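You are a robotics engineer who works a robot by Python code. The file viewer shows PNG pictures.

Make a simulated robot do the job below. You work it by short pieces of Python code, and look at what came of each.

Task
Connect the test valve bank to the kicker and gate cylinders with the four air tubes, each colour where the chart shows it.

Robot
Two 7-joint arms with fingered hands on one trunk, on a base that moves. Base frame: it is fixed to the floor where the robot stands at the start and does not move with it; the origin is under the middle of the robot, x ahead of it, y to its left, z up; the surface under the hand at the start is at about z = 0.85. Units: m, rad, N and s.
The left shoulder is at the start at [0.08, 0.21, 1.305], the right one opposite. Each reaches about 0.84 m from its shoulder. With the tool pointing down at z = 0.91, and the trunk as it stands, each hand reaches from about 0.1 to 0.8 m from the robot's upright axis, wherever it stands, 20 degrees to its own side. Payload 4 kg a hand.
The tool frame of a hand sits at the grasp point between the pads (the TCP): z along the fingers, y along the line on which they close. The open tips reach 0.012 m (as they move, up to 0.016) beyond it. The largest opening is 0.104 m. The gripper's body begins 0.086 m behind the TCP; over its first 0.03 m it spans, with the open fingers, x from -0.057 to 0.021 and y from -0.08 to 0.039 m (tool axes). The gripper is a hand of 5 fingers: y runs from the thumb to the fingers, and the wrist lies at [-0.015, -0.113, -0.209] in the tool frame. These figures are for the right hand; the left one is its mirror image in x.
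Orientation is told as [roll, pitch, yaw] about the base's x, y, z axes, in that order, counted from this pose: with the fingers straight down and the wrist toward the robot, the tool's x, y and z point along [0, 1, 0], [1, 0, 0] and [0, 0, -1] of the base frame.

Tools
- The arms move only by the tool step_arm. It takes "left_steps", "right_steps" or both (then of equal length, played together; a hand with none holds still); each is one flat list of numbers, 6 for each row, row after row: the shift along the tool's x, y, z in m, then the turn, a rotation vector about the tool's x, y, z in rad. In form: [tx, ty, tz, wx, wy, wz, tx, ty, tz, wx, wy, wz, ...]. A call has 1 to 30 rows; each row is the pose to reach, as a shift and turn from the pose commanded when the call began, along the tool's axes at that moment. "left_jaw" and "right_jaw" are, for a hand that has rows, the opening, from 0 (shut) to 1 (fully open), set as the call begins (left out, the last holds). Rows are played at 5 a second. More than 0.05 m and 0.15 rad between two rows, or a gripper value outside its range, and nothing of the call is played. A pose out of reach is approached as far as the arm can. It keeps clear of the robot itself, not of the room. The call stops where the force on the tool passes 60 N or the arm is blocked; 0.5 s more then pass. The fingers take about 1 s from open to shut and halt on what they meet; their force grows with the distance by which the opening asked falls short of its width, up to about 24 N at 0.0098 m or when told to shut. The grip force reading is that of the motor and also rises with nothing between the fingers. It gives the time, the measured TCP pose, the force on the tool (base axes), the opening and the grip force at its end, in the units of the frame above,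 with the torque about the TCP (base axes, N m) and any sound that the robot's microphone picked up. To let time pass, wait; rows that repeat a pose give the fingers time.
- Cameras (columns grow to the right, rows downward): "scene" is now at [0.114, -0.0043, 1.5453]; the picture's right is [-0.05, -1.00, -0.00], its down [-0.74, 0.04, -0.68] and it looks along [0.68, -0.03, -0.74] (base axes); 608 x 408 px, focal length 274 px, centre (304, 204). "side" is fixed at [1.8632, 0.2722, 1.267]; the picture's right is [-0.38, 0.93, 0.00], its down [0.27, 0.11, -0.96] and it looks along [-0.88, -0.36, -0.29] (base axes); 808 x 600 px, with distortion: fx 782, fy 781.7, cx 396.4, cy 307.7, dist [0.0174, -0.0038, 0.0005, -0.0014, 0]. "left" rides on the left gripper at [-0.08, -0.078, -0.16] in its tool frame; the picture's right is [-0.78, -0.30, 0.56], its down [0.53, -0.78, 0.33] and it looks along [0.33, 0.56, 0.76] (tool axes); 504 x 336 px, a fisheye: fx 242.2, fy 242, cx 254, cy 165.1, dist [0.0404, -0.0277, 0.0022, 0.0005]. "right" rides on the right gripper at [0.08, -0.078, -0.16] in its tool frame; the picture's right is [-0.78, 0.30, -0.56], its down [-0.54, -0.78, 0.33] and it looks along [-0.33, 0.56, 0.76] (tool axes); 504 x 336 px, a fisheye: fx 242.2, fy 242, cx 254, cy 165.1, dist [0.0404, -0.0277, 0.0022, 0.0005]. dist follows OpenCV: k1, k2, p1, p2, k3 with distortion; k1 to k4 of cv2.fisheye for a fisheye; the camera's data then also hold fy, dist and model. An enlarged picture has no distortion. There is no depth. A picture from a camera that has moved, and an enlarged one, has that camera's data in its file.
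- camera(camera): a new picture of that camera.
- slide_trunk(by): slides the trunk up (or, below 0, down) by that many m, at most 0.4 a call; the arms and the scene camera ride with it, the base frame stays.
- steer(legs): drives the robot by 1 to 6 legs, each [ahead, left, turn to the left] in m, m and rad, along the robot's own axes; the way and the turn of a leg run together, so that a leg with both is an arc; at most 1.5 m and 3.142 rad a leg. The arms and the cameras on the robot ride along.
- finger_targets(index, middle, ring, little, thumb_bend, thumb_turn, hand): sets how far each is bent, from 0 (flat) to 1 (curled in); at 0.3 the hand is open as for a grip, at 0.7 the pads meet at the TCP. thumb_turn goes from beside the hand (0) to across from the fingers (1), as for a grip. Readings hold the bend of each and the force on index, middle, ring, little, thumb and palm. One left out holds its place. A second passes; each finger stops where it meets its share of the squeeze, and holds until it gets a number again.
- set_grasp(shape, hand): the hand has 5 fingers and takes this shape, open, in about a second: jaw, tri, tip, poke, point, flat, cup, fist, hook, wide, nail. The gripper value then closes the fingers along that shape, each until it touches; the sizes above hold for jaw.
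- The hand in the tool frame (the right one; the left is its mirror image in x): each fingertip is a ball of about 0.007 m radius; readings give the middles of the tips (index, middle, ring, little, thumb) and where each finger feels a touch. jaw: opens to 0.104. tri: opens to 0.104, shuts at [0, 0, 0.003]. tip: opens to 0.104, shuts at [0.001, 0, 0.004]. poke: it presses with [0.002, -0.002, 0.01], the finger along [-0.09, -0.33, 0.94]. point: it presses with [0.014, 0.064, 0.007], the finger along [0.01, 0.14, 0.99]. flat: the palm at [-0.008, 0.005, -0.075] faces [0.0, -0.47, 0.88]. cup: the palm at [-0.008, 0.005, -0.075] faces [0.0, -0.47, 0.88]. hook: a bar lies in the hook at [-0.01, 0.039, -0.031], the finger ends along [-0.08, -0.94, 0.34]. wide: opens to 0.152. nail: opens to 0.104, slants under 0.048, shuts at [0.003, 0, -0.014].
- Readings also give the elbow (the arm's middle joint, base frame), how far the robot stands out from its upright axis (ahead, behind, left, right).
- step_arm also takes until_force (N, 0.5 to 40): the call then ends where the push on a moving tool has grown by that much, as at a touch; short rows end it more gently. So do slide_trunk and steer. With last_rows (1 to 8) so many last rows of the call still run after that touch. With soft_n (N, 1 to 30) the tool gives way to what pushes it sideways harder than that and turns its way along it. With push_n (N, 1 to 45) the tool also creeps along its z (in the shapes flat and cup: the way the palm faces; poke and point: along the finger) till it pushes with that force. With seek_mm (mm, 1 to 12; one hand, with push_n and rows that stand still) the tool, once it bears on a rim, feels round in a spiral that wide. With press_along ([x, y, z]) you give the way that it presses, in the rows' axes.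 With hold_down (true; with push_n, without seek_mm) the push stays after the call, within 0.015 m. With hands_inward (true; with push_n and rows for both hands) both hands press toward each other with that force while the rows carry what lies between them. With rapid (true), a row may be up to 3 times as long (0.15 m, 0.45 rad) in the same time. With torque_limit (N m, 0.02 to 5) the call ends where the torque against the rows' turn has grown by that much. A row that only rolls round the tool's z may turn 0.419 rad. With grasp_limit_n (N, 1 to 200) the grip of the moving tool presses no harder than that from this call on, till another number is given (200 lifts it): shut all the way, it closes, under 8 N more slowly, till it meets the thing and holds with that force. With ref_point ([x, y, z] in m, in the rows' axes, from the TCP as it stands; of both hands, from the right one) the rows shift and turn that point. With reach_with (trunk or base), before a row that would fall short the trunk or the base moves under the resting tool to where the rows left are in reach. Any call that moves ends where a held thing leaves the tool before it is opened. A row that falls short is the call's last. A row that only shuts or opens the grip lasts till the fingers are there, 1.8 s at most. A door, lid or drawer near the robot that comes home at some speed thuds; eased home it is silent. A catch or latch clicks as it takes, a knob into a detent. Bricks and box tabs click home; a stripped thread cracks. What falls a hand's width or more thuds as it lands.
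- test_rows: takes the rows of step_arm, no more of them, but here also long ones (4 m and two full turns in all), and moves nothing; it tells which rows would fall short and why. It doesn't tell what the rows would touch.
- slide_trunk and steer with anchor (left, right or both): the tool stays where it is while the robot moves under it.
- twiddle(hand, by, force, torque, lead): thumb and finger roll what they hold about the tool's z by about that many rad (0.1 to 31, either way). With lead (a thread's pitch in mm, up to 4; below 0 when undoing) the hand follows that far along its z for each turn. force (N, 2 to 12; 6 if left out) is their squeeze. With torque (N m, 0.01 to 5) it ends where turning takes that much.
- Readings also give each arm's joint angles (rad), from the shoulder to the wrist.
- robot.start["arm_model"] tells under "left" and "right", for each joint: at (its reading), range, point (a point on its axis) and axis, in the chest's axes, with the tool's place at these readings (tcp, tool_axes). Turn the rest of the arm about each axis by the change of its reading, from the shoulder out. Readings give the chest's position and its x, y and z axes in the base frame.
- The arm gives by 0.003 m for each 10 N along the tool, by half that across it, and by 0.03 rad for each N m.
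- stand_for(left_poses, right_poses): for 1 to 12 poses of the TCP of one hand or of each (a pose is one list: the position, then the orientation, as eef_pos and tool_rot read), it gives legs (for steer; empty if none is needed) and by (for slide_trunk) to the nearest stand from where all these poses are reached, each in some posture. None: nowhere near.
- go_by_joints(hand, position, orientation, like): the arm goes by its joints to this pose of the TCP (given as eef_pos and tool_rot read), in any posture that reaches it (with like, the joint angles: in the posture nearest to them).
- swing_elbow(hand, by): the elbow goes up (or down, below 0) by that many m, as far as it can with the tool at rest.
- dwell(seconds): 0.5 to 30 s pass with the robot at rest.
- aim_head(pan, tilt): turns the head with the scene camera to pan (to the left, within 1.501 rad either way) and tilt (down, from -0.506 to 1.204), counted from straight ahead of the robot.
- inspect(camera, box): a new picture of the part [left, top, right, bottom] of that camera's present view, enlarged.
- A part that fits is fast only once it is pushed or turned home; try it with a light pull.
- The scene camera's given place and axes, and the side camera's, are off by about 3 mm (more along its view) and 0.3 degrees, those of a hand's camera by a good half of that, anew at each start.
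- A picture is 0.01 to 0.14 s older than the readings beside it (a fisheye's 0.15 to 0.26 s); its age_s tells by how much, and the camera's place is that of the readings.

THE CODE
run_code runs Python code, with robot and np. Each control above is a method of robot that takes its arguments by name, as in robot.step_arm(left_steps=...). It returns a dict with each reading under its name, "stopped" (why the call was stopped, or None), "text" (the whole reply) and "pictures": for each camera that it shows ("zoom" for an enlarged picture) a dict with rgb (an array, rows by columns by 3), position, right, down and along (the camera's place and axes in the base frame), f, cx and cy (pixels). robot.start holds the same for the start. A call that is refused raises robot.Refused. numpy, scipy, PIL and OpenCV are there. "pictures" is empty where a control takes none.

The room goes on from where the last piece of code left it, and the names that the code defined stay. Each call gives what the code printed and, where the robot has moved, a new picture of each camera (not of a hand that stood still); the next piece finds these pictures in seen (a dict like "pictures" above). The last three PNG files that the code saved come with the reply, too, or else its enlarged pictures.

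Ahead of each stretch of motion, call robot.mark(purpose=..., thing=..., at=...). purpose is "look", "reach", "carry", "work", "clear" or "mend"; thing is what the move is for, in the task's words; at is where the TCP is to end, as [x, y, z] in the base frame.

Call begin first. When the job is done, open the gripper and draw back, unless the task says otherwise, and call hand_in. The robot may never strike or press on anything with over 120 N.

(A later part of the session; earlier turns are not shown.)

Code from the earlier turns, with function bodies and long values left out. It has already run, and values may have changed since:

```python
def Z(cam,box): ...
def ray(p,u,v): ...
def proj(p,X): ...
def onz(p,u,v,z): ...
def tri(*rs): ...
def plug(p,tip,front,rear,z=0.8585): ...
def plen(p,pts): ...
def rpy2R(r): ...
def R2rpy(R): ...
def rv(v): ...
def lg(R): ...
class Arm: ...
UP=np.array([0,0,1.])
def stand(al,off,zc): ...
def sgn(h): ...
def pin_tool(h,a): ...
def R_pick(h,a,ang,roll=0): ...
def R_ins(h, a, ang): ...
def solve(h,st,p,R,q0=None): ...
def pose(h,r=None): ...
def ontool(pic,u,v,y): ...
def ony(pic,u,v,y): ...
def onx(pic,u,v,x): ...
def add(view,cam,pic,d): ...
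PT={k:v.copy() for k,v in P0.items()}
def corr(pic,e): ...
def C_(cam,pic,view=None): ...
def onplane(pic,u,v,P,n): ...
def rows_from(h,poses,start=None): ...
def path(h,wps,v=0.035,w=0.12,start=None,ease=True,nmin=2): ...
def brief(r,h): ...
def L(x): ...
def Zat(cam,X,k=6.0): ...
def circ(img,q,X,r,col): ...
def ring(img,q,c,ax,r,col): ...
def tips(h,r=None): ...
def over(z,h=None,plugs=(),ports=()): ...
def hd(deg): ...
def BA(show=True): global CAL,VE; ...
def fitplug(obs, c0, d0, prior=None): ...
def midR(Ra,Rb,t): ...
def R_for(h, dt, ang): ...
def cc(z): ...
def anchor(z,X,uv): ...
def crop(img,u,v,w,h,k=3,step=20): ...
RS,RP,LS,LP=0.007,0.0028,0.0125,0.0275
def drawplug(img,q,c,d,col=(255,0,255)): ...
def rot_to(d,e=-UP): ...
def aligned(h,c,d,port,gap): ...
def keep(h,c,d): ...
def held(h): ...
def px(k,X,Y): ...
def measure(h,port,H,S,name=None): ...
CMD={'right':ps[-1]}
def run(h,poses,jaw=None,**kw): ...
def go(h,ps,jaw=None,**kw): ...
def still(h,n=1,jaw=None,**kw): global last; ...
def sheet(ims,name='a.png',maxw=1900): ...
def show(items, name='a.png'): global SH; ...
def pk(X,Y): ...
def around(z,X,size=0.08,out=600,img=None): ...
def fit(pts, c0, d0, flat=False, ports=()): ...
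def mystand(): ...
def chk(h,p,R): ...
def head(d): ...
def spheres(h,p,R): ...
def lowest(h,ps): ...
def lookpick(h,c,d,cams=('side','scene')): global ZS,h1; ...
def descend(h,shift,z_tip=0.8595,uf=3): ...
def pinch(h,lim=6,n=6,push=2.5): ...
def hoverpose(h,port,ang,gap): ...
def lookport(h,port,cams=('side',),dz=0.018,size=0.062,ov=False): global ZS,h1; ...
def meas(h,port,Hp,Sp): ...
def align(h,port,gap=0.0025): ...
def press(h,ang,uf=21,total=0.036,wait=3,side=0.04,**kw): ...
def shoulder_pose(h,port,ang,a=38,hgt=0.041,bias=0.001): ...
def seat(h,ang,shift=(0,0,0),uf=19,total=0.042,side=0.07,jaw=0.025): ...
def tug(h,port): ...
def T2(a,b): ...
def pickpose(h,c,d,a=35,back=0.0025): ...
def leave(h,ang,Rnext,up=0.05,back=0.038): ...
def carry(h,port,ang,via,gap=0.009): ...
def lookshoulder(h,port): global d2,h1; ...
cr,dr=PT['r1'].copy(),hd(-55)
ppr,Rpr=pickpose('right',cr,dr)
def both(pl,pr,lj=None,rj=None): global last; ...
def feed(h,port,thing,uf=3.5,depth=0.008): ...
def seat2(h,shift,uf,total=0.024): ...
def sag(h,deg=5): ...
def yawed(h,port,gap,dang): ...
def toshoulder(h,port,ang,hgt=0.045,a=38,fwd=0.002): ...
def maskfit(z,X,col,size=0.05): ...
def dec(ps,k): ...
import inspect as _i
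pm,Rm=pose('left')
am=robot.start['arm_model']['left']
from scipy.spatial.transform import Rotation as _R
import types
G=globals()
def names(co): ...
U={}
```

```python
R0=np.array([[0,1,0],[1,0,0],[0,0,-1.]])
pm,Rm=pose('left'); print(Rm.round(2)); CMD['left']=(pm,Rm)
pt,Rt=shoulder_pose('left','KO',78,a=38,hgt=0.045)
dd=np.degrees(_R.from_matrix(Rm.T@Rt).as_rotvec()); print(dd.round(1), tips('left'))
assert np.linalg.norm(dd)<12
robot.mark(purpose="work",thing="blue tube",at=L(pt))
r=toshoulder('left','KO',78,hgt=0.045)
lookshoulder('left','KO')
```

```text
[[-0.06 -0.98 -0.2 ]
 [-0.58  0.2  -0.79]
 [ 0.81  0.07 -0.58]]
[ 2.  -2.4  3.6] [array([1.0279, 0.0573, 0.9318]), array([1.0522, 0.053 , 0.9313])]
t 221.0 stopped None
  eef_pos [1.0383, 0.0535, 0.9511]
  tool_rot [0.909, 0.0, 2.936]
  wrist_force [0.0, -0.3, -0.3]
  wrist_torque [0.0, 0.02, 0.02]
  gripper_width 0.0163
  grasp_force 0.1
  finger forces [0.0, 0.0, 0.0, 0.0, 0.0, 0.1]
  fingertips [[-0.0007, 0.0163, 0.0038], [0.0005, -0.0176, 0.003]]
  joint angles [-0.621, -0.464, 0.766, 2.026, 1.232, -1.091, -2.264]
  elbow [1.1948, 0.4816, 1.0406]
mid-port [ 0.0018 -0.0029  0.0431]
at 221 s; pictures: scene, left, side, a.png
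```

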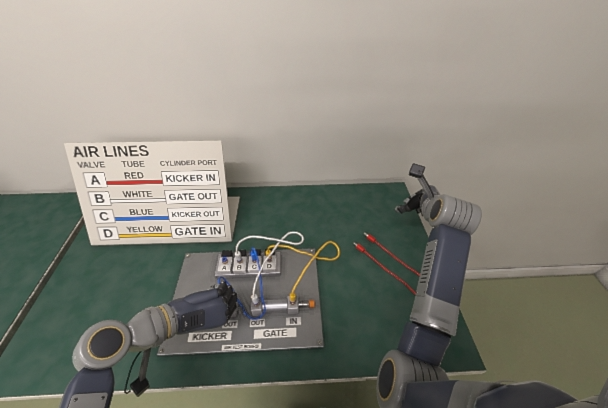

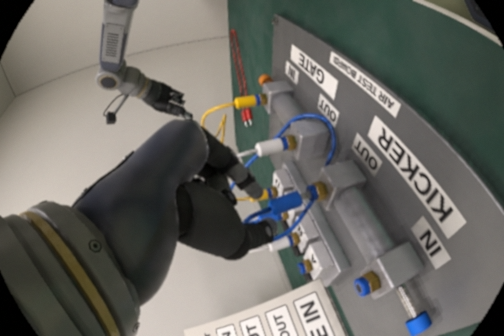

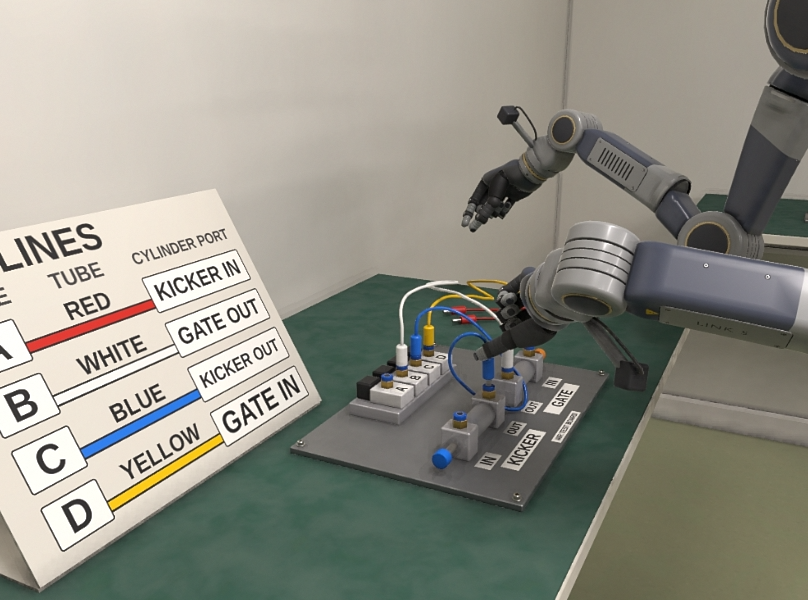

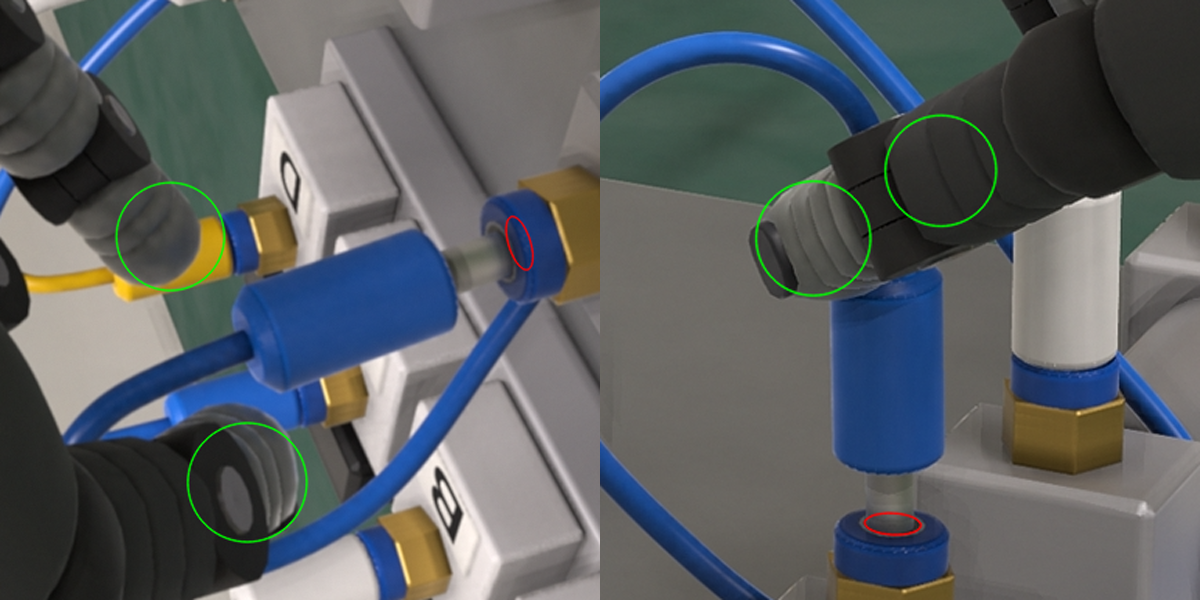

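```python
robot.mark(purpose="work",thing="blue tube",at=L(PT['KO']+0.03*UP))
r=seat('left',78,shift=(0,0,0),total=0.042,side=0.04,jaw=0.02)
print(r.get('heard'))
lookshoulder('left','KO')
```

```text
t 224.3 stopped stopped in row 12 (left hand): the force on the tool changed by as much as was asked; the commanded pose now lies on the row's line, as far along as the tool got
  eef_pos [1.0362, 0.0549, 0.9355]
  tool_rot [0.921, -0.004, 2.933]
  wrist_force [-1.1, 0.6, 1.8]
  wrist_torque [-0.02, 0.03, -0.01]
  gripper_width 0.0023
  grasp_force 1.8
  finger forces [3.3, 0.0, 0.0, 0.0, 2.9, 0.0]
  fingertips [[-0.0011, 0.0089, 0.0045], [0.0011, -0.0108, 0.0028]]
  joint angles [-0.606, -0.476, 0.726, 1.979, 1.264, -1.044, -2.332]
  elbow [1.1967, 0.4879, 1.0445]
  > left_touch: [[-0.0036, 0.005, 0.0059], -, -, -, [-0.0021, -0.0075, 0.0048]]
SOUND heard snap
went 0.0156
snap
mid-port [-0.0001 -0.0019  0.0274]
at 224 s; pictures: scene, left, side, a.png
```

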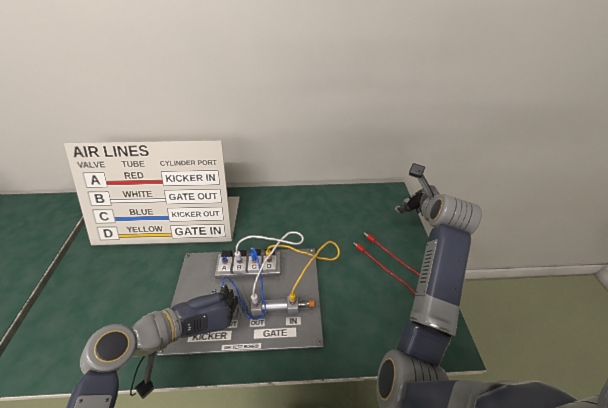

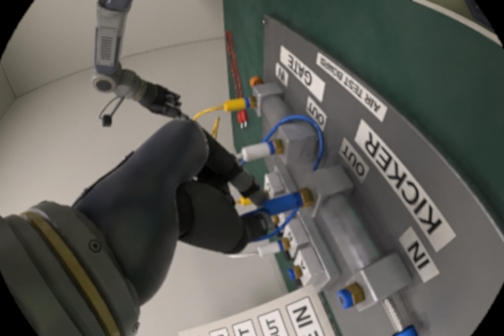

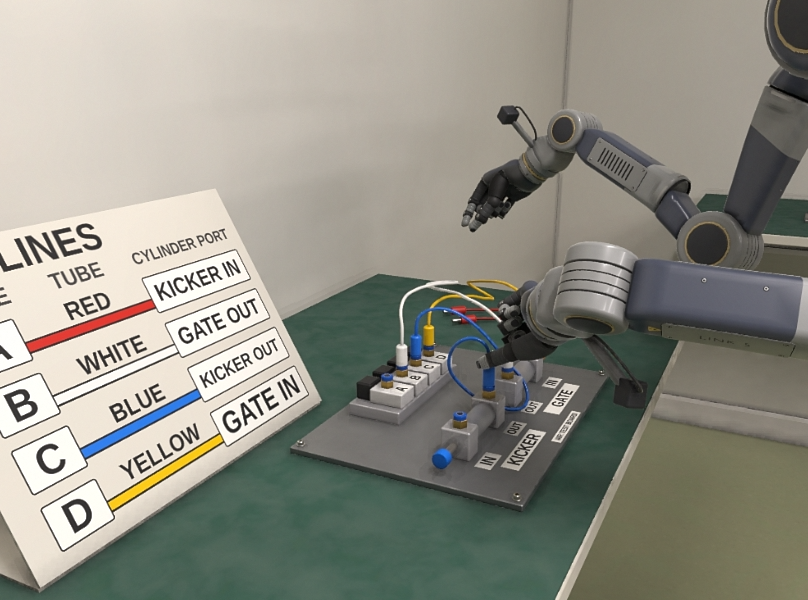

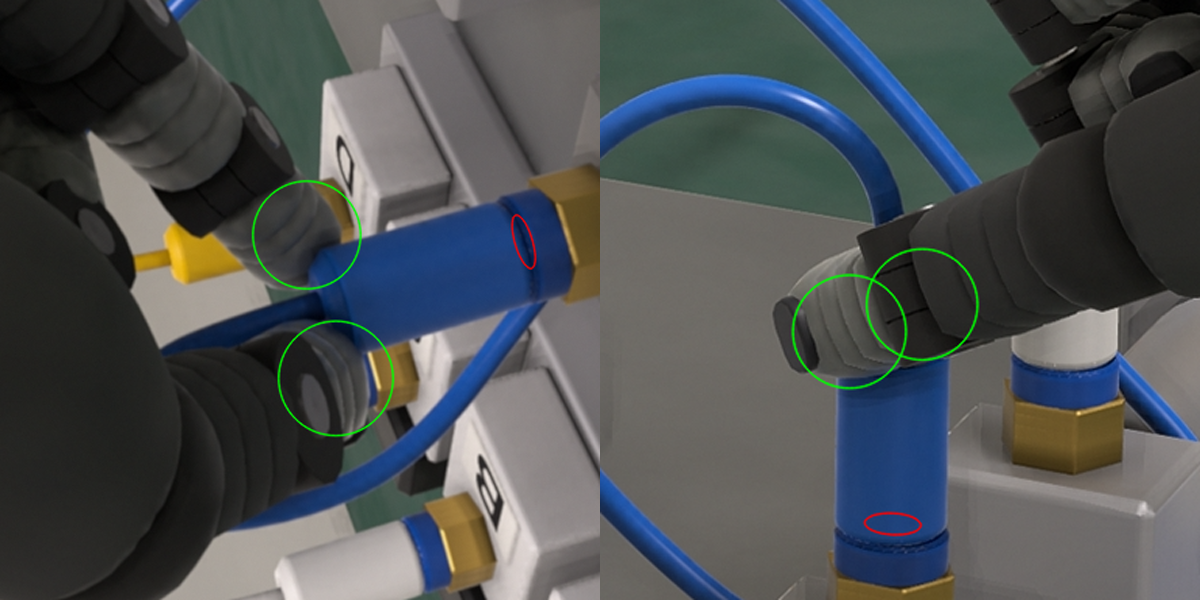

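```python
robot.mark(purpose="work",thing="blue tube",at=L(PT['KO']+0.022*UP))
r=tug('left','KO')
lookshoulder('left','KO')
```

```text
t 225.3 stopped None
  eef_pos [1.0384, 0.0577, 0.9256]
  tool_rot [0.908, 0.003, 2.933]
  wrist_force [0.2, 0.4, -0.8]
  wrist_torque [0.01, -0.04, 0.0]
  gripper_width 0.0201
  grasp_force 0.1
  finger forces [0.1, 0.0, 0.0, 0.0, 0.0, 0.0]
  fingertips [[-0.0009, 0.0164, 0.0037], [0.0002, -0.018, 0.0025]]
  joint angles [-0.602, -0.483, 0.714, 1.96, 1.26, -1.031, -2.346]
  elbow [1.1993, 0.4885, 1.0435]
t 227.6 stopped None
  eef_pos [1.0379, 0.0556, 0.928]
  tool_rot [0.904, 0.005, 2.932]
  wrist_force [-0.4, 0.9, -6.3]
  wrist_torque [0.0, -0.01, -0.03]
  gripper_width 0.0112
  grasp_force 10.0
  finger forces [8.9, 0.0, 0.0, 0.0, 8.2, 0.0]
  fingertips [[-0.0001, 0.0112, 0.0043], [-0.0019, -0.0122, 0.0031]]
  joint angles [-0.606, -0.478, 0.721, 1.963, 1.255, -1.042, -2.339]
  elbow [1.1968, 0.4842, 1.0449]
  > left_touch: [[-0.0005, 0.0068, 0.0042], -, -, -, [-0.0014, -0.0071, 0.0033]]
mid-port [ 0.0013 -0.0005  0.0191]
at 228 s; pictures: scene, left, side, a.png
```

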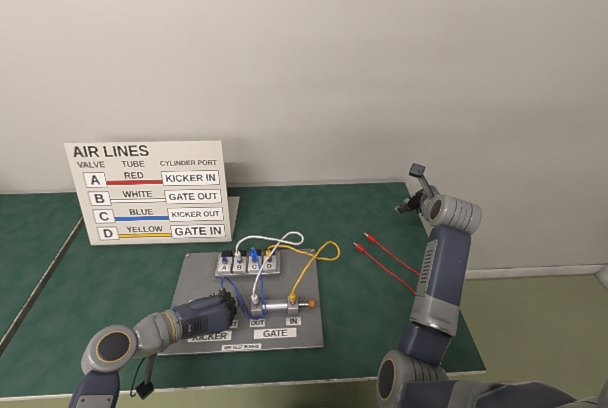

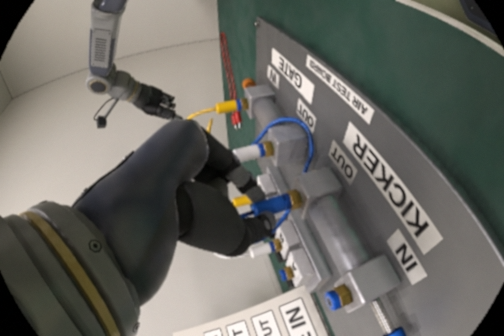

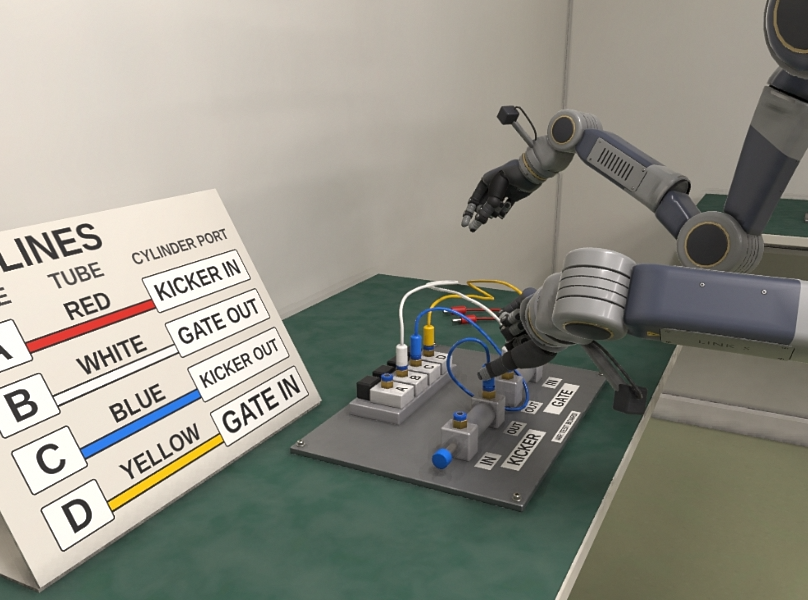

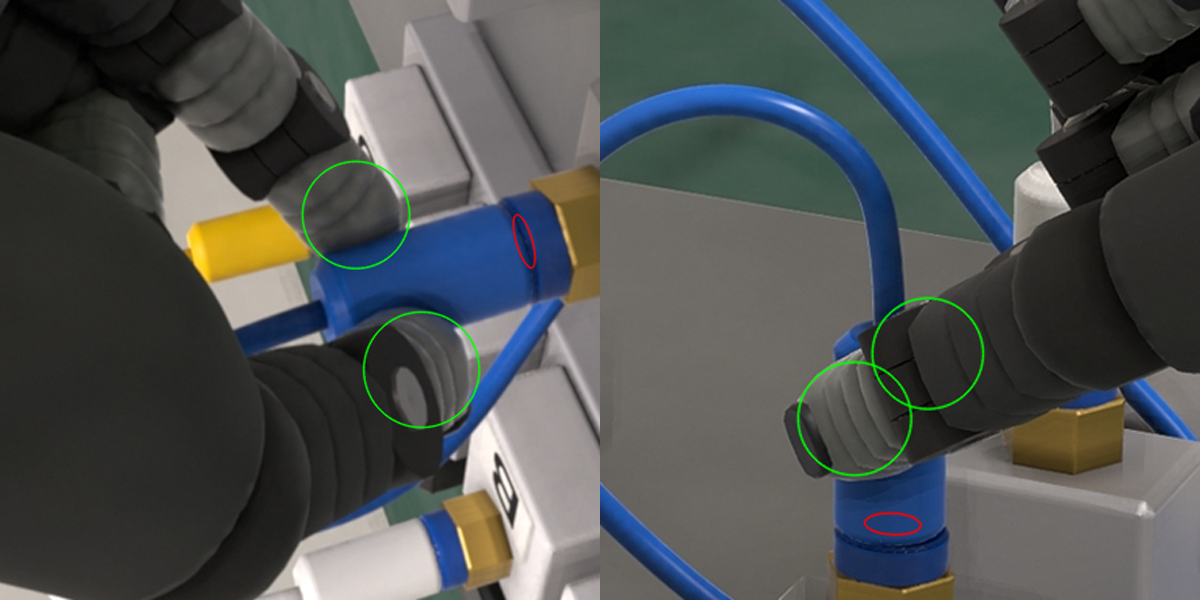

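```python
print(cr,dr,ppr, CMD['right'][0], np.degrees(_R.from_matrix(CMD['right'][1].T@Rpr).magnitude()))
for port in('A','KI'):
    for ang in (60,70,80,90,100):
        pt,Rt=shoulder_pose('right',port,ang,a=38,hgt=0.03)
        print(port,ang,end=''); chk('right',pt,Rt)
pc,Rc=CMD['left']
Rpark=rv(UP*np.radians(10))@Rc
pl1=leave('left',78,Rpark)
pl2=path('left',[(np.array([1.13,0.16,1.03]),midR(Rc,Rpark,0.5)),(np.array([1.27,0.2,1.07]),Rpark)],start=pl1[-1],v=0.04)
print(robot.test_rows(left_steps=rows_from('left',pl1+pl2,CMD['left']))['text'])
chk('left',*pl2[-1])
```

```text
[ 0.6652 -0.0847  0.8575] [ 0.5736 -0.8192  0.    ] [ 0.6619 -0.0809  0.8633] [ 0.5613 -0.1173  0.9986] 0.2715767748545574
A 60 q [-0.86  0.55 -0.21  1.1  -0.71 -0.9  -0.14] err 0.0 margin 1.01 elbow [0.79 0.29 1.04] wrist [1.03 0.13 1.08]
A 70 q [-0.8   0.47 -0.19  1.21 -0.52 -0.77 -0.41] err 0.0 margin 1.07 elbow [0.77 0.3  1.03] wrist [1.   0.12 1.08]
A 80 q [-0.73  0.43 -0.17  1.27 -0.24 -0.67 -0.78] err 0.0 margin 1.14 elbow [0.75 0.31 1.02] wrist [0.97 0.11 1.08]
A 90 q [-0.65  0.4  -0.15  1.3   0.13 -0.64 -1.21] err 0.0 margin 1.21 elbow [0.75 0.31 1.02] wrist [0.94 0.09 1.08]
A 100 q [-0.6   0.41 -0.1   1.29  0.48 -0.71 -1.63] err 0.0 margin 1.25 elbow [0.74 0.31 1.02] wrist [0.91 0.07 1.08]
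KI 60 q [-1.07  0.58 -0.39  1.08 -0.77 -1.18  0.14] err 0.0 margin 0.8 elbow [0.81 0.31 1.04] wrist [1.11 0.24 1.08]
KI 70 q [-1.    0.48 -0.39  1.22 -0.7  -1.03 -0.05] err 0.0 margin 0.87 elbow [0.79 0.32 1.03] wrist [1.07 0.23 1.08]
KI 80 q [-0.94  0.4  -0.35  1.32 -0.57 -0.87 -0.29] err 0.0 margin 0.93 elbow [0.76 0.33 1.02] wrist [1.04 0.22 1.08]
KI 90 q [-0.92  0.34 -0.26  1.39 -0.34 -0.73 -0.64] err 0.0 margin 0.95 elbow [0.75 0.34 1.02] wrist [1.01 0.2  1.08]
KI 100 q [-0.98  0.3  -0.05  1.43  0.   -0.67 -1.12] err 0.0 margin 0.89 elbow [0.75 0.35 1.01] wrist [0.99 0.18 1.08]
every row is in reach
left fingertips at the last pose, as now bent (base frame): [[1.26, 0.196, 1.07], [1.274, 0.24, 1.116], [1.276, 0.235, 1.134], [1.277, 0.231, 1.146], [1.283, 0.196, 1.07]]
 q [-0.43 -0.81  1.65  1.99  1.97 -1.74 -2.42] err 0.0 margin 0.26 elbow [1.2  0.56 1.1 ] wrist [1.39 0.35 1.21]
at 228 s; pictures: scene, side
```

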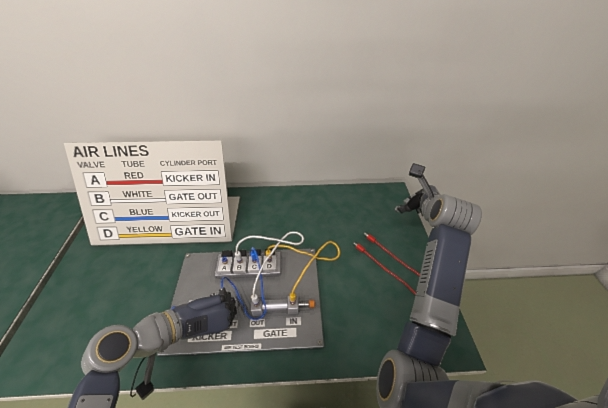

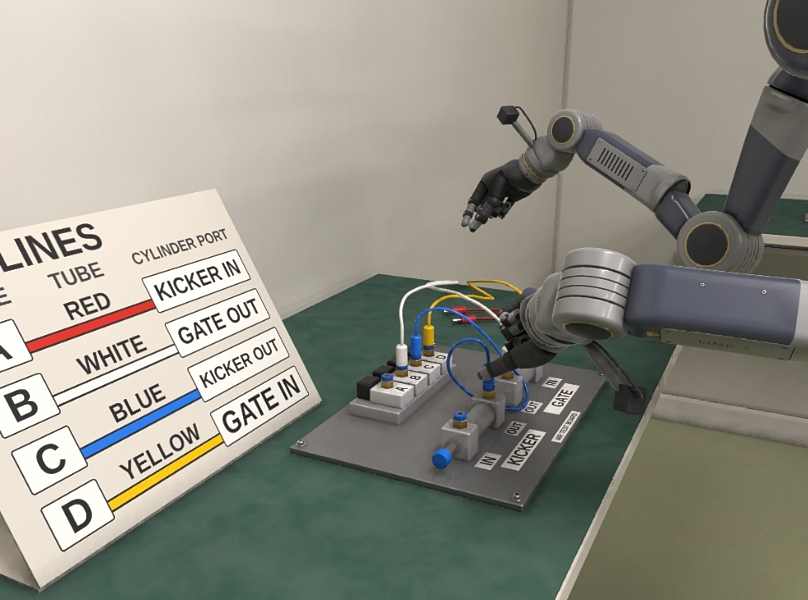

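```python
ppr,Rpr=pickpose('right',cr,dr,a=37,back=0.001)
print({k:(v[0].round(3),v[1]) for k,v in spheres('right',ppr,Rpr).items()})
robot.mark(purpose="clear",thing="blue tube",at=L(pl2[-1][0]))
r=run('left',pl1,jaw=0.22)
robot.mark(purpose="reach",thing="red tube",at=L(ppr))
pr2=path('right',[(ppr+np.array([-0.02,-0.005,0.07]),Rpr),(ppr+0.025*UP,Rpr)],start=CMD['right'],v=0.025)
print(len(pl2),len(pr2))
r=both(pl2,pr2,lj=0.6,rj=0.25)
lookpick('right',cr,dr)
```

```text
{'cam': (array([ 0.712, -0.004,  1.052]), 0.03), 'litpip': (array([ 0.607, -0.04 ,  0.87 ]), 0.009), 'ringpip': (array([ 0.612, -0.059,  0.871]), 0.009), 'side': (array([ 0.613, -0.011,  0.911]), 0.02), 'thumb': (array([ 0.675, -0.03 ,  0.918]), 0.02), 'wr': (array([0.657, 0.031, 0.966]), 0.042), 'wrist': (array([0.676, 0.096, 1.021]), 0.05)}
t 229.3 stopped None
  eef_pos [1.0459, 0.0943, 0.9804]
  tool_rot [0.908, 0.003, 2.948]
  wrist_force [-0.7, 0.5, -0.5]
  wrist_torque [-0.01, 0.0, 0.03]
  gripper_width 0.0245
  grasp_force 0.2
  finger forces [0.0, 0.1, 0.1, 0.1, 0.0, 0.0]
  fingertips [[0.0005, 0.0191, 0.0042], [-0.0007, -0.0193, 0.0035]]
  joint angles [-0.527, -0.623, 0.714, 2.19, 1.288, -1.075, -2.234]
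  elbow [1.2105, 0.5211, 1.0718]
9 9
t 232.2 stopped None
  eef_pos [1.2717, 0.197, 1.0733]
  tool_rot [0.906, 0.006, 3.106]
  wrist_force [-0.2, -0.7, 0.4]
  wrist_torque [-0.01, 0.02, 0.0]
  gripper_width 0.0602
  grasp_force 0.0
  finger forces [0.1, 0.0, 0.0, 0.0, 0.1, 0.0]
  fingertips [[-0.0001, 0.0384, 0.0043], [-0.0009, -0.0397, 0.0028]]
  joint angles [-0.445, -0.925, 1.599, 1.993, 2.03, -1.651, -2.442]
  elbow [1.2142, 0.5784, 1.1237]
t 232.2 stopped None
  eef_pos [0.659, -0.081, 0.8896]
  tool_rot [0.649, -0.004, -2.531]
  wrist_force [-0.2, 0.3, 0.1]
  wrist_torque [-0.02, 0.03, -0.02]
  gripper_width 0.0261
  grasp_force 0.1
  finger forces [0.1, 0.1, 0.0, 0.1, 0.0, 0.0]
  fingertips [[-0.0004, 0.0195, 0.0037], [0.0001, -0.0214, 0.0029]]
  joint angles [-0.438, 0.079, 0.445, 1.574, -0.244, -0.782, 1.171]
  elbow [0.7004, 0.3939, 1.0068]
[array([ 0.6441, -0.0938,  0.8865]), array([ 0.6776, -0.0702,  0.8873])]
at 232 s; pictures: scene, right, left, side, a.png
```

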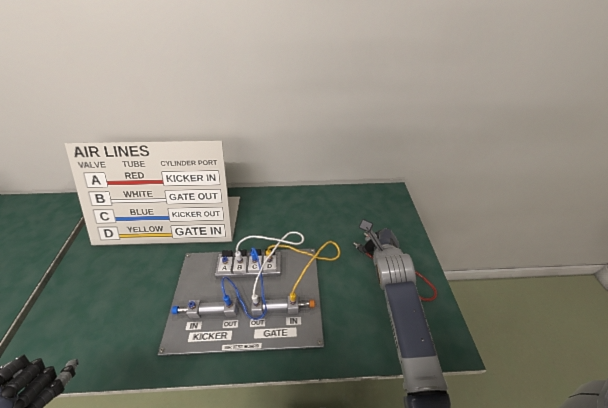

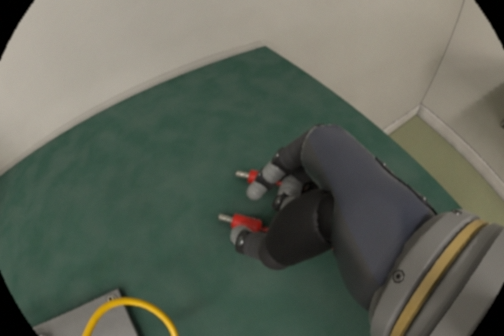

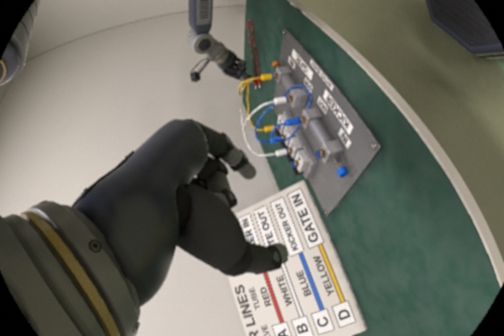

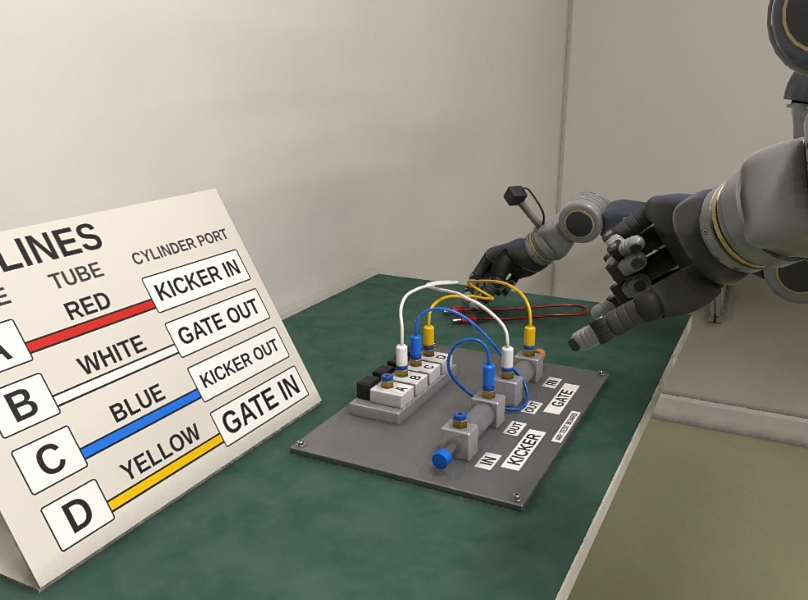

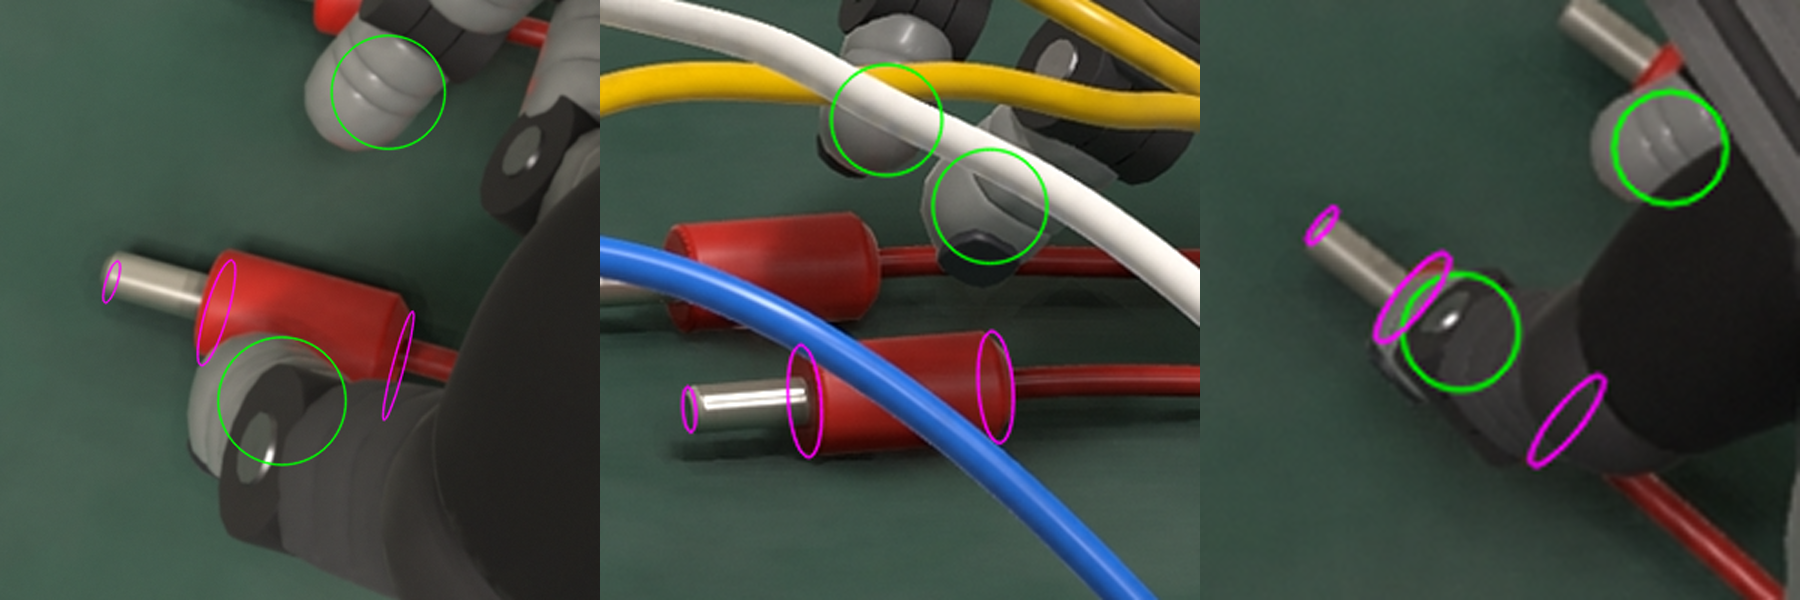

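```python
c,d=fit([(LP,109,272),(LS,212,302),(-LS,402,352),(LP,689,408),(LS,803,402),(-LS,1000,385),(LP,1318,227)],cr,dr,flat=True)
Tt=tips('right'); m_=(Tt[0]+Tt[1])/2
sh=(c-0.001*d-m_); sh[2]=0; print(sh)
sh=np.clip(sh,-0.004,0.004)
robot.mark(purpose="reach",thing="red tube",at=L(ppr))
r=descend('right',sh)
r=pinch('right',lim=5,n=4)
cr,dr=c,d
lookpick('right',cr,dr)
```

```text
c [ 0.6643 -0.0855  0.8574] d [ 0.5953 -0.8035  0.003 ] heading -53.5 pitch 0.2 res mm [ 0.4  0.9  0.8  0.6 -0.2  0.3 -0.3  0.1 -0.2 -0.3 -1.2 -0.   0.7 -0.5]
[ 0.0029 -0.0027  0.    ]
t 234.8 stopped stopped in row 11 (right hand): the force on the tool changed by as much as was asked; the commanded pose now lies on the row's line, as far along as the tool got
  eef_pos [0.6632, -0.084, 0.8631]
  tool_rot [0.649, -0.002, -2.53]
  wrist_force [-0.1, 0.6, 2.1]
  wrist_torque [0.03, -0.05, 0.01]
  gripper_width 0.0245
  grasp_force 0.1
  finger forces [0.1, 0.0, 0.0, 0.0, 2.4, 0.0]
  fingertips [[-0.0004, 0.0195, 0.0037], [0.0005, -0.0213, 0.0032]]
  joint angles [-0.44, 0.077, 0.44, 1.485, -0.274, -0.698, 1.213]
  elbow [0.7026, 0.3965, 1.0063]
  > right_touch: [-, -, -, -, [-0.0049, -0.0227, 0.0125]]
t 236.8 stopped None
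  eef_pos [0.6634, -0.0843, 0.8627]
  tool_rot [0.649, -0.004, -2.531]
  wrist_force [0.5, -0.2, 1.4]
  wrist_torque [0.01, -0.03, 0.02]
  gripper_width 0.0081
  grasp_force 3.0
  finger forces [3.6, 0.0, 0.1, 0.0, 4.4, 0.0]
  fingertips [[0.0012, 0.0099, 0.004], [0.0015, -0.0139, 0.0033]]
  joint angles [-0.44, 0.077, 0.438, 1.484, -0.279, -0.696, 1.218]
  elbow [0.7026, 0.3965, 1.0063]
  > right_touch: [[-0.0002, 0.0059, 0.005], -, -, -, [-0.0002, -0.0084, 0.005]]
[array([ 0.6572, -0.0927,  0.8603]), array([ 0.6766, -0.0789,  0.8609])]
[array([ 0.6572, -0.0927,  0.8603]), array([ 0.6766, -0.0789,  0.8609])]
at 237 s; pictures: scene, right, side, a.png
```

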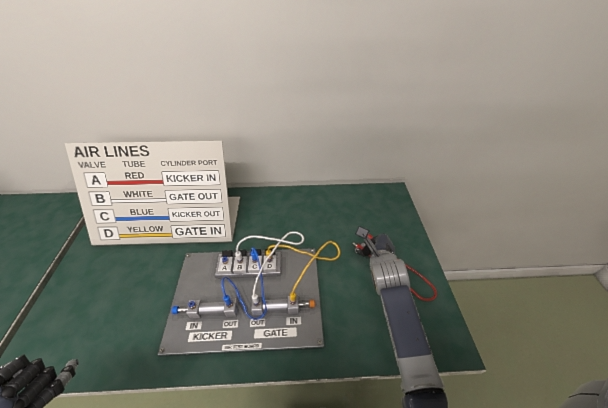

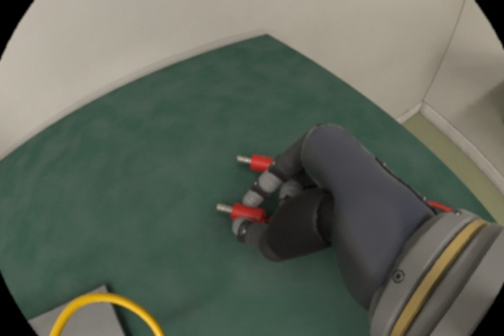

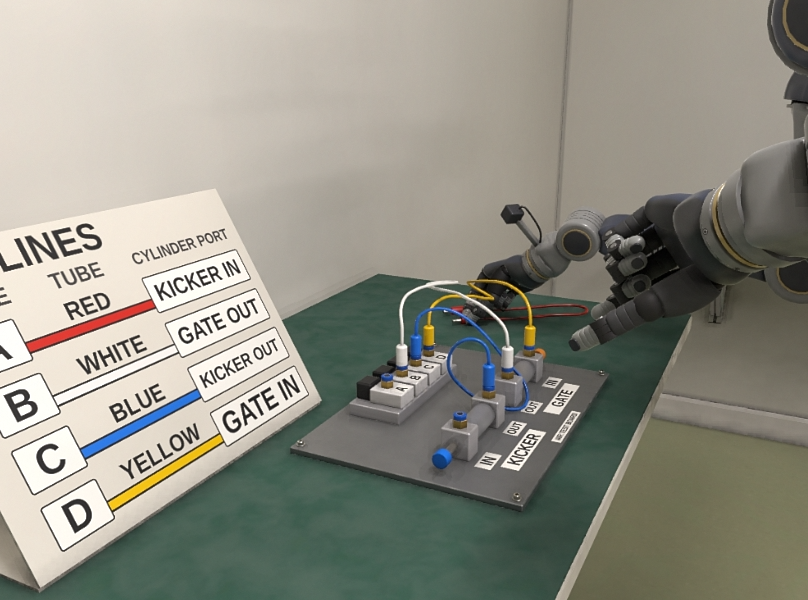

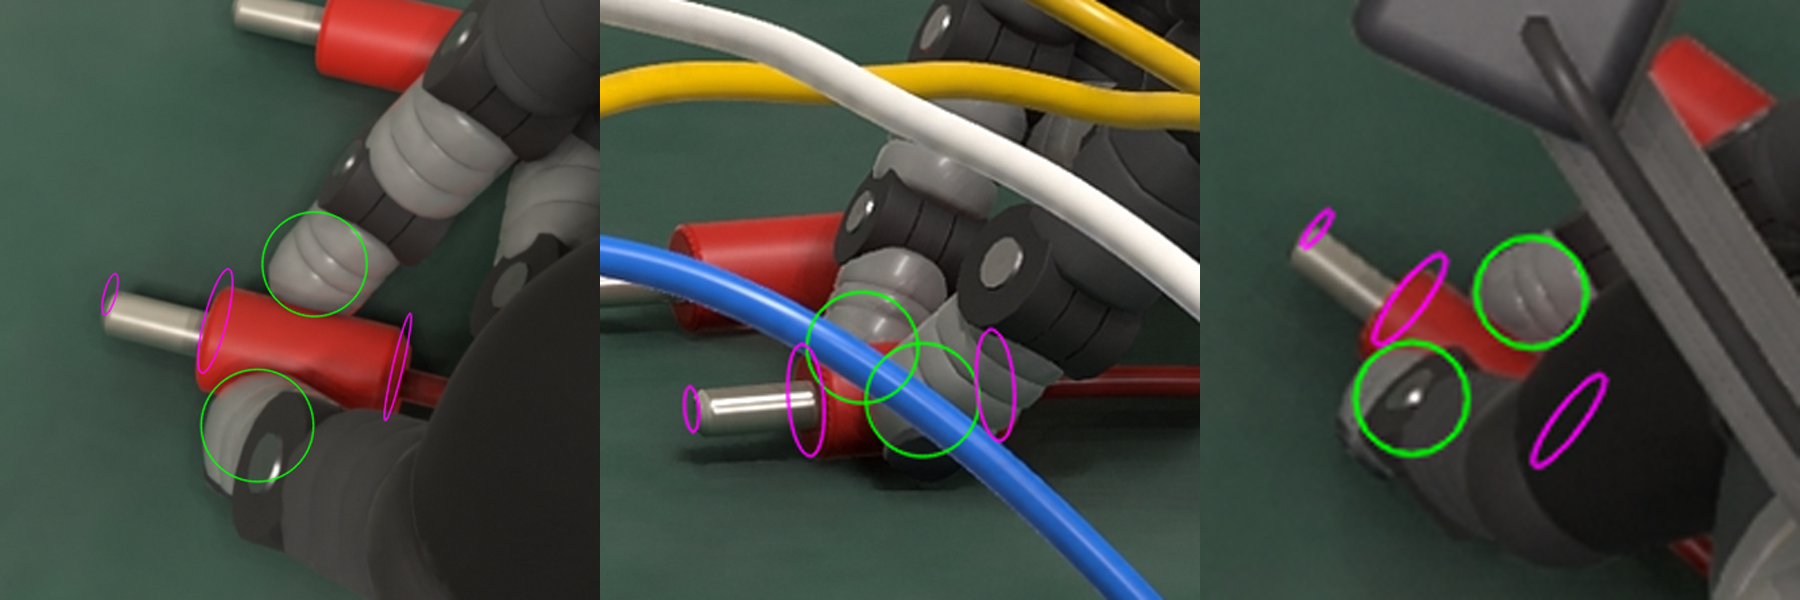

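```python
c,d=fit([(LP,107,311),(LS,207,338),(-LS,404,375),(LP,704,412),(LS,818,403),(LP,1299,252),(LS,1388,320)],cr,dr,flat=True)
keep('right',c,d)
X=np.array([1.02,0.0,0.94])
zs=Zat('side',X,k=3); zc=Zat('scene',X,k=3); zl=Zat('left',X,k=3)
show([around(z,X,0.22) for z in(zs,zc,zl)])
print([n for n in G if isinstance(G[n],types.FunctionType)])
```

```text
c [ 0.6658 -0.0838  0.8574] d [ 0.6412 -0.7673  0.0093] heading -50.1 pitch 0.5 res mm [-0.6  1.   0.6  0.3 -0.8  0.3  0.1  0.5 -0.2  0.3  0.3 -0.6  1.3 -0.7]
in tool (array([-0.0024, -0.0023,  0.0048]), array([ 0.7996, -0.0853,  0.5945])) 36.6
['Z', 'ray', 'proj', 'onz', 'tri', 'plug', 'plen', 'rpy2R', 'R2rpy', 'rv', 'lg', 'stand', 'sgn', 'pin_tool', 'R_pick', 'R_ins', 'solve', 'pose', 'ontool', 'ony', 'onx', 'Zat', 'sheet', 'least_squares', 'add', 'corr', 'BA', 'C_', 'onplane', 'rows_from', 'path', 'brief', 'run', 'L', 'cc', 'circ', 'ring', 'drawplug', 'tips', 'over', 'hd', 'fitplug', 'go', 'midR', 'R_for', 'anchor', 'crop', 'rot_to', 'aligned', 'keep', 'held', 'lookport', '_sheet', 'px', 'measure', '_run', 'still', 'show', 'pk', 'around', 'fit', 'mystand', 'chk', 'head', 'spheres', 'lowest', 'lookpick', 'descend', 'pinch', 'hoverpose', 'meas', 'align', 'feed', 'press', 'shoulder_pose', 'seat', 'tug', 'T2', 'pickpose', 'leave', 'carry', 'toshoulder', 'lookshoulder', 'both', 'seat2', 'sag', 'yawed', 'maskfit', 'dec', 'f', 'names', 'fn']
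at 237 s; pictures: a.png
```

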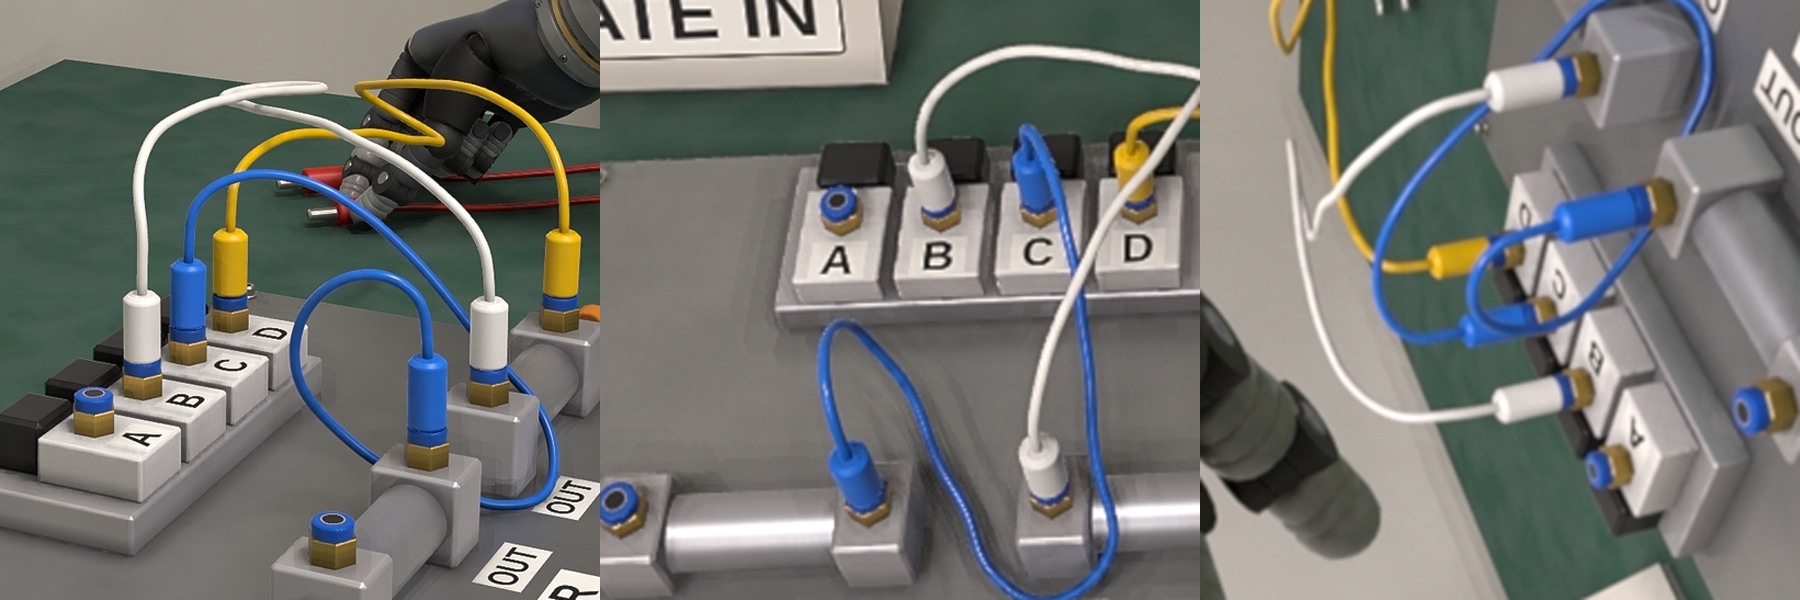

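```python
sag('right',3)
ps=carry('right','A',50,[((0.675,-0.085,0.98),0.12),((0.80,-0.095,1.055),0.45),((0.97,-0.085,1.055),0.8),((1.05,-0.066,1.02),0.93)])
for p_,R_ in ps[::3]: print(p_.round(3),{k:(v[0]-v[1]*UP).round(2).tolist() for k,v in spheres('right',p_,R_).items() if k in('cam','litpip','thumb')})
print(robot.test_rows(right_steps=rows_from('right',ps,CMD['right']))['text'])
```

```text
expected a 33.6
23
lowest {'cam': [1.115, 0.136, 0.93], 'litpip': [1.078, -0.068, 1.002], 'ringpip': [1.084, -0.073, 0.984], 'side': [1.087, -0.021, 1.006], 'thumb': [1.063, 0.005, 0.951], 'wr': [1.077, 0.061, 0.986], 'wrist': [1.071, 0.141, 1.011]}
[ 0.663 -0.084  0.867] {'cam': [0.71, -0.01, 1.02], 'litpip': [0.61, -0.04, 0.86], 'thumb': [0.68, -0.03, 0.9]}
[ 0.668 -0.085  0.948] {'cam': [0.73, -0.0, 1.1], 'litpip': [0.61, -0.05, 0.95], 'thumb': [0.68, -0.03, 0.98]}
[ 0.701 -0.088  1.015] {'cam': [0.8, 0.01, 1.14], 'litpip': [0.64, -0.06, 1.04], 'thumb': [0.72, -0.03, 1.04]}
[ 0.78  -0.095  1.053] {'cam': [0.89, 0.03, 1.15], 'litpip': [0.73, -0.08, 1.09], 'thumb': [0.8, -0.03, 1.08]}
[ 0.861 -0.093  1.055] {'cam': [0.98, 0.06, 1.11], 'litpip': [0.83, -0.09, 1.11], 'thumb': [0.88, -0.03, 1.07]}
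[ 0.949 -0.087  1.055] {'cam': [1.05, 0.09, 1.08], 'litpip': [0.94, -0.09, 1.11], 'thumb': [0.96, -0.02, 1.07]}
[ 1.041 -0.068  1.031] {'cam': [1.12, 0.13, 1.03], 'litpip': [1.05, -0.07, 1.09], 'thumb': [1.05, 0.0, 1.04]}
[ 1.059 -0.066  0.954] {'cam': [1.12, 0.14, 0.94], 'litpip': [1.08, -0.07, 1.01], 'thumb': [1.06, 0.01, 0.96]}
every row is in reach
right fingertips at the last pose, as now bent (base frame): [[1.065, -0.074, 0.94], [1.081, -0.029, 0.98], [1.076, -0.029, 0.997], [1.073, -0.029, 1.01], [1.048, -0.058, 0.938]]
at 237 s; pictures: scene, side
```

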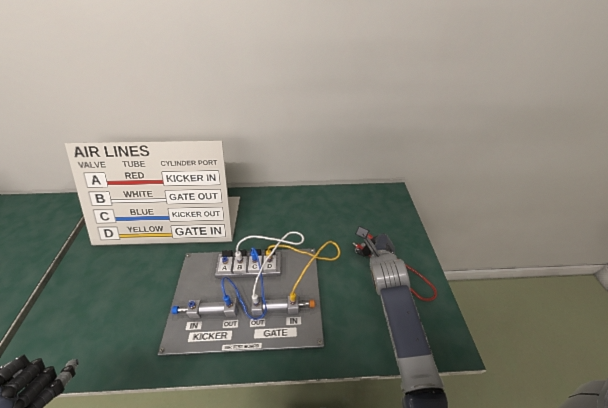

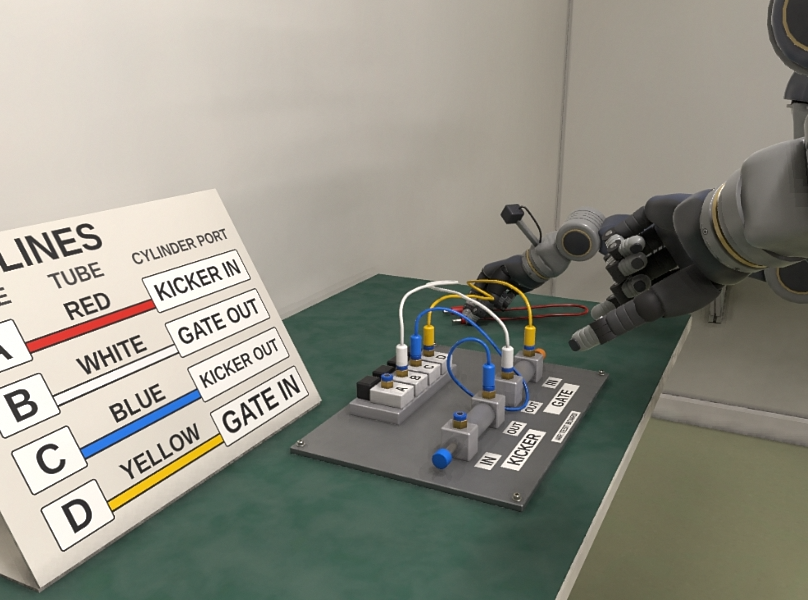

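```python
robot.mark(purpose="carry",thing="red tube",at=L(ps[-1][0]))
r=go('right',ps,jaw=0,grasp_limit_n=3.5)
lookport('right','A',dz=0.022,size=0.07)
```

```text
t 241.8 stopped None
  eef_pos [1.0598, -0.0645, 0.9417]
  tool_rot [-0.975, -0.087, -0.696]
  wrist_force [-0.4, 0.4, 0.4]
  wrist_torque [0.03, -0.03, 0.01]
  gripper_width 0.0068
  grasp_force 3.0
  finger forces [2.7, 0.0, 0.0, 0.0, 3.0, 0.0]
  fingertips [[0.0007, 0.0107, 0.0054], [0.0024, -0.0137, 0.0037]]
  joint angles [-0.913, 0.618, -0.29, 0.948, -0.944, -1.031, 0.23]
  elbow [0.8052, 0.2827, 1.0519]
  > right_touch: [[0.0007, 0.0054, 0.0058], -, -, -, [0.0004, -0.0082, 0.005]]
at 243 s; pictures: scene, right, side, a.png
```

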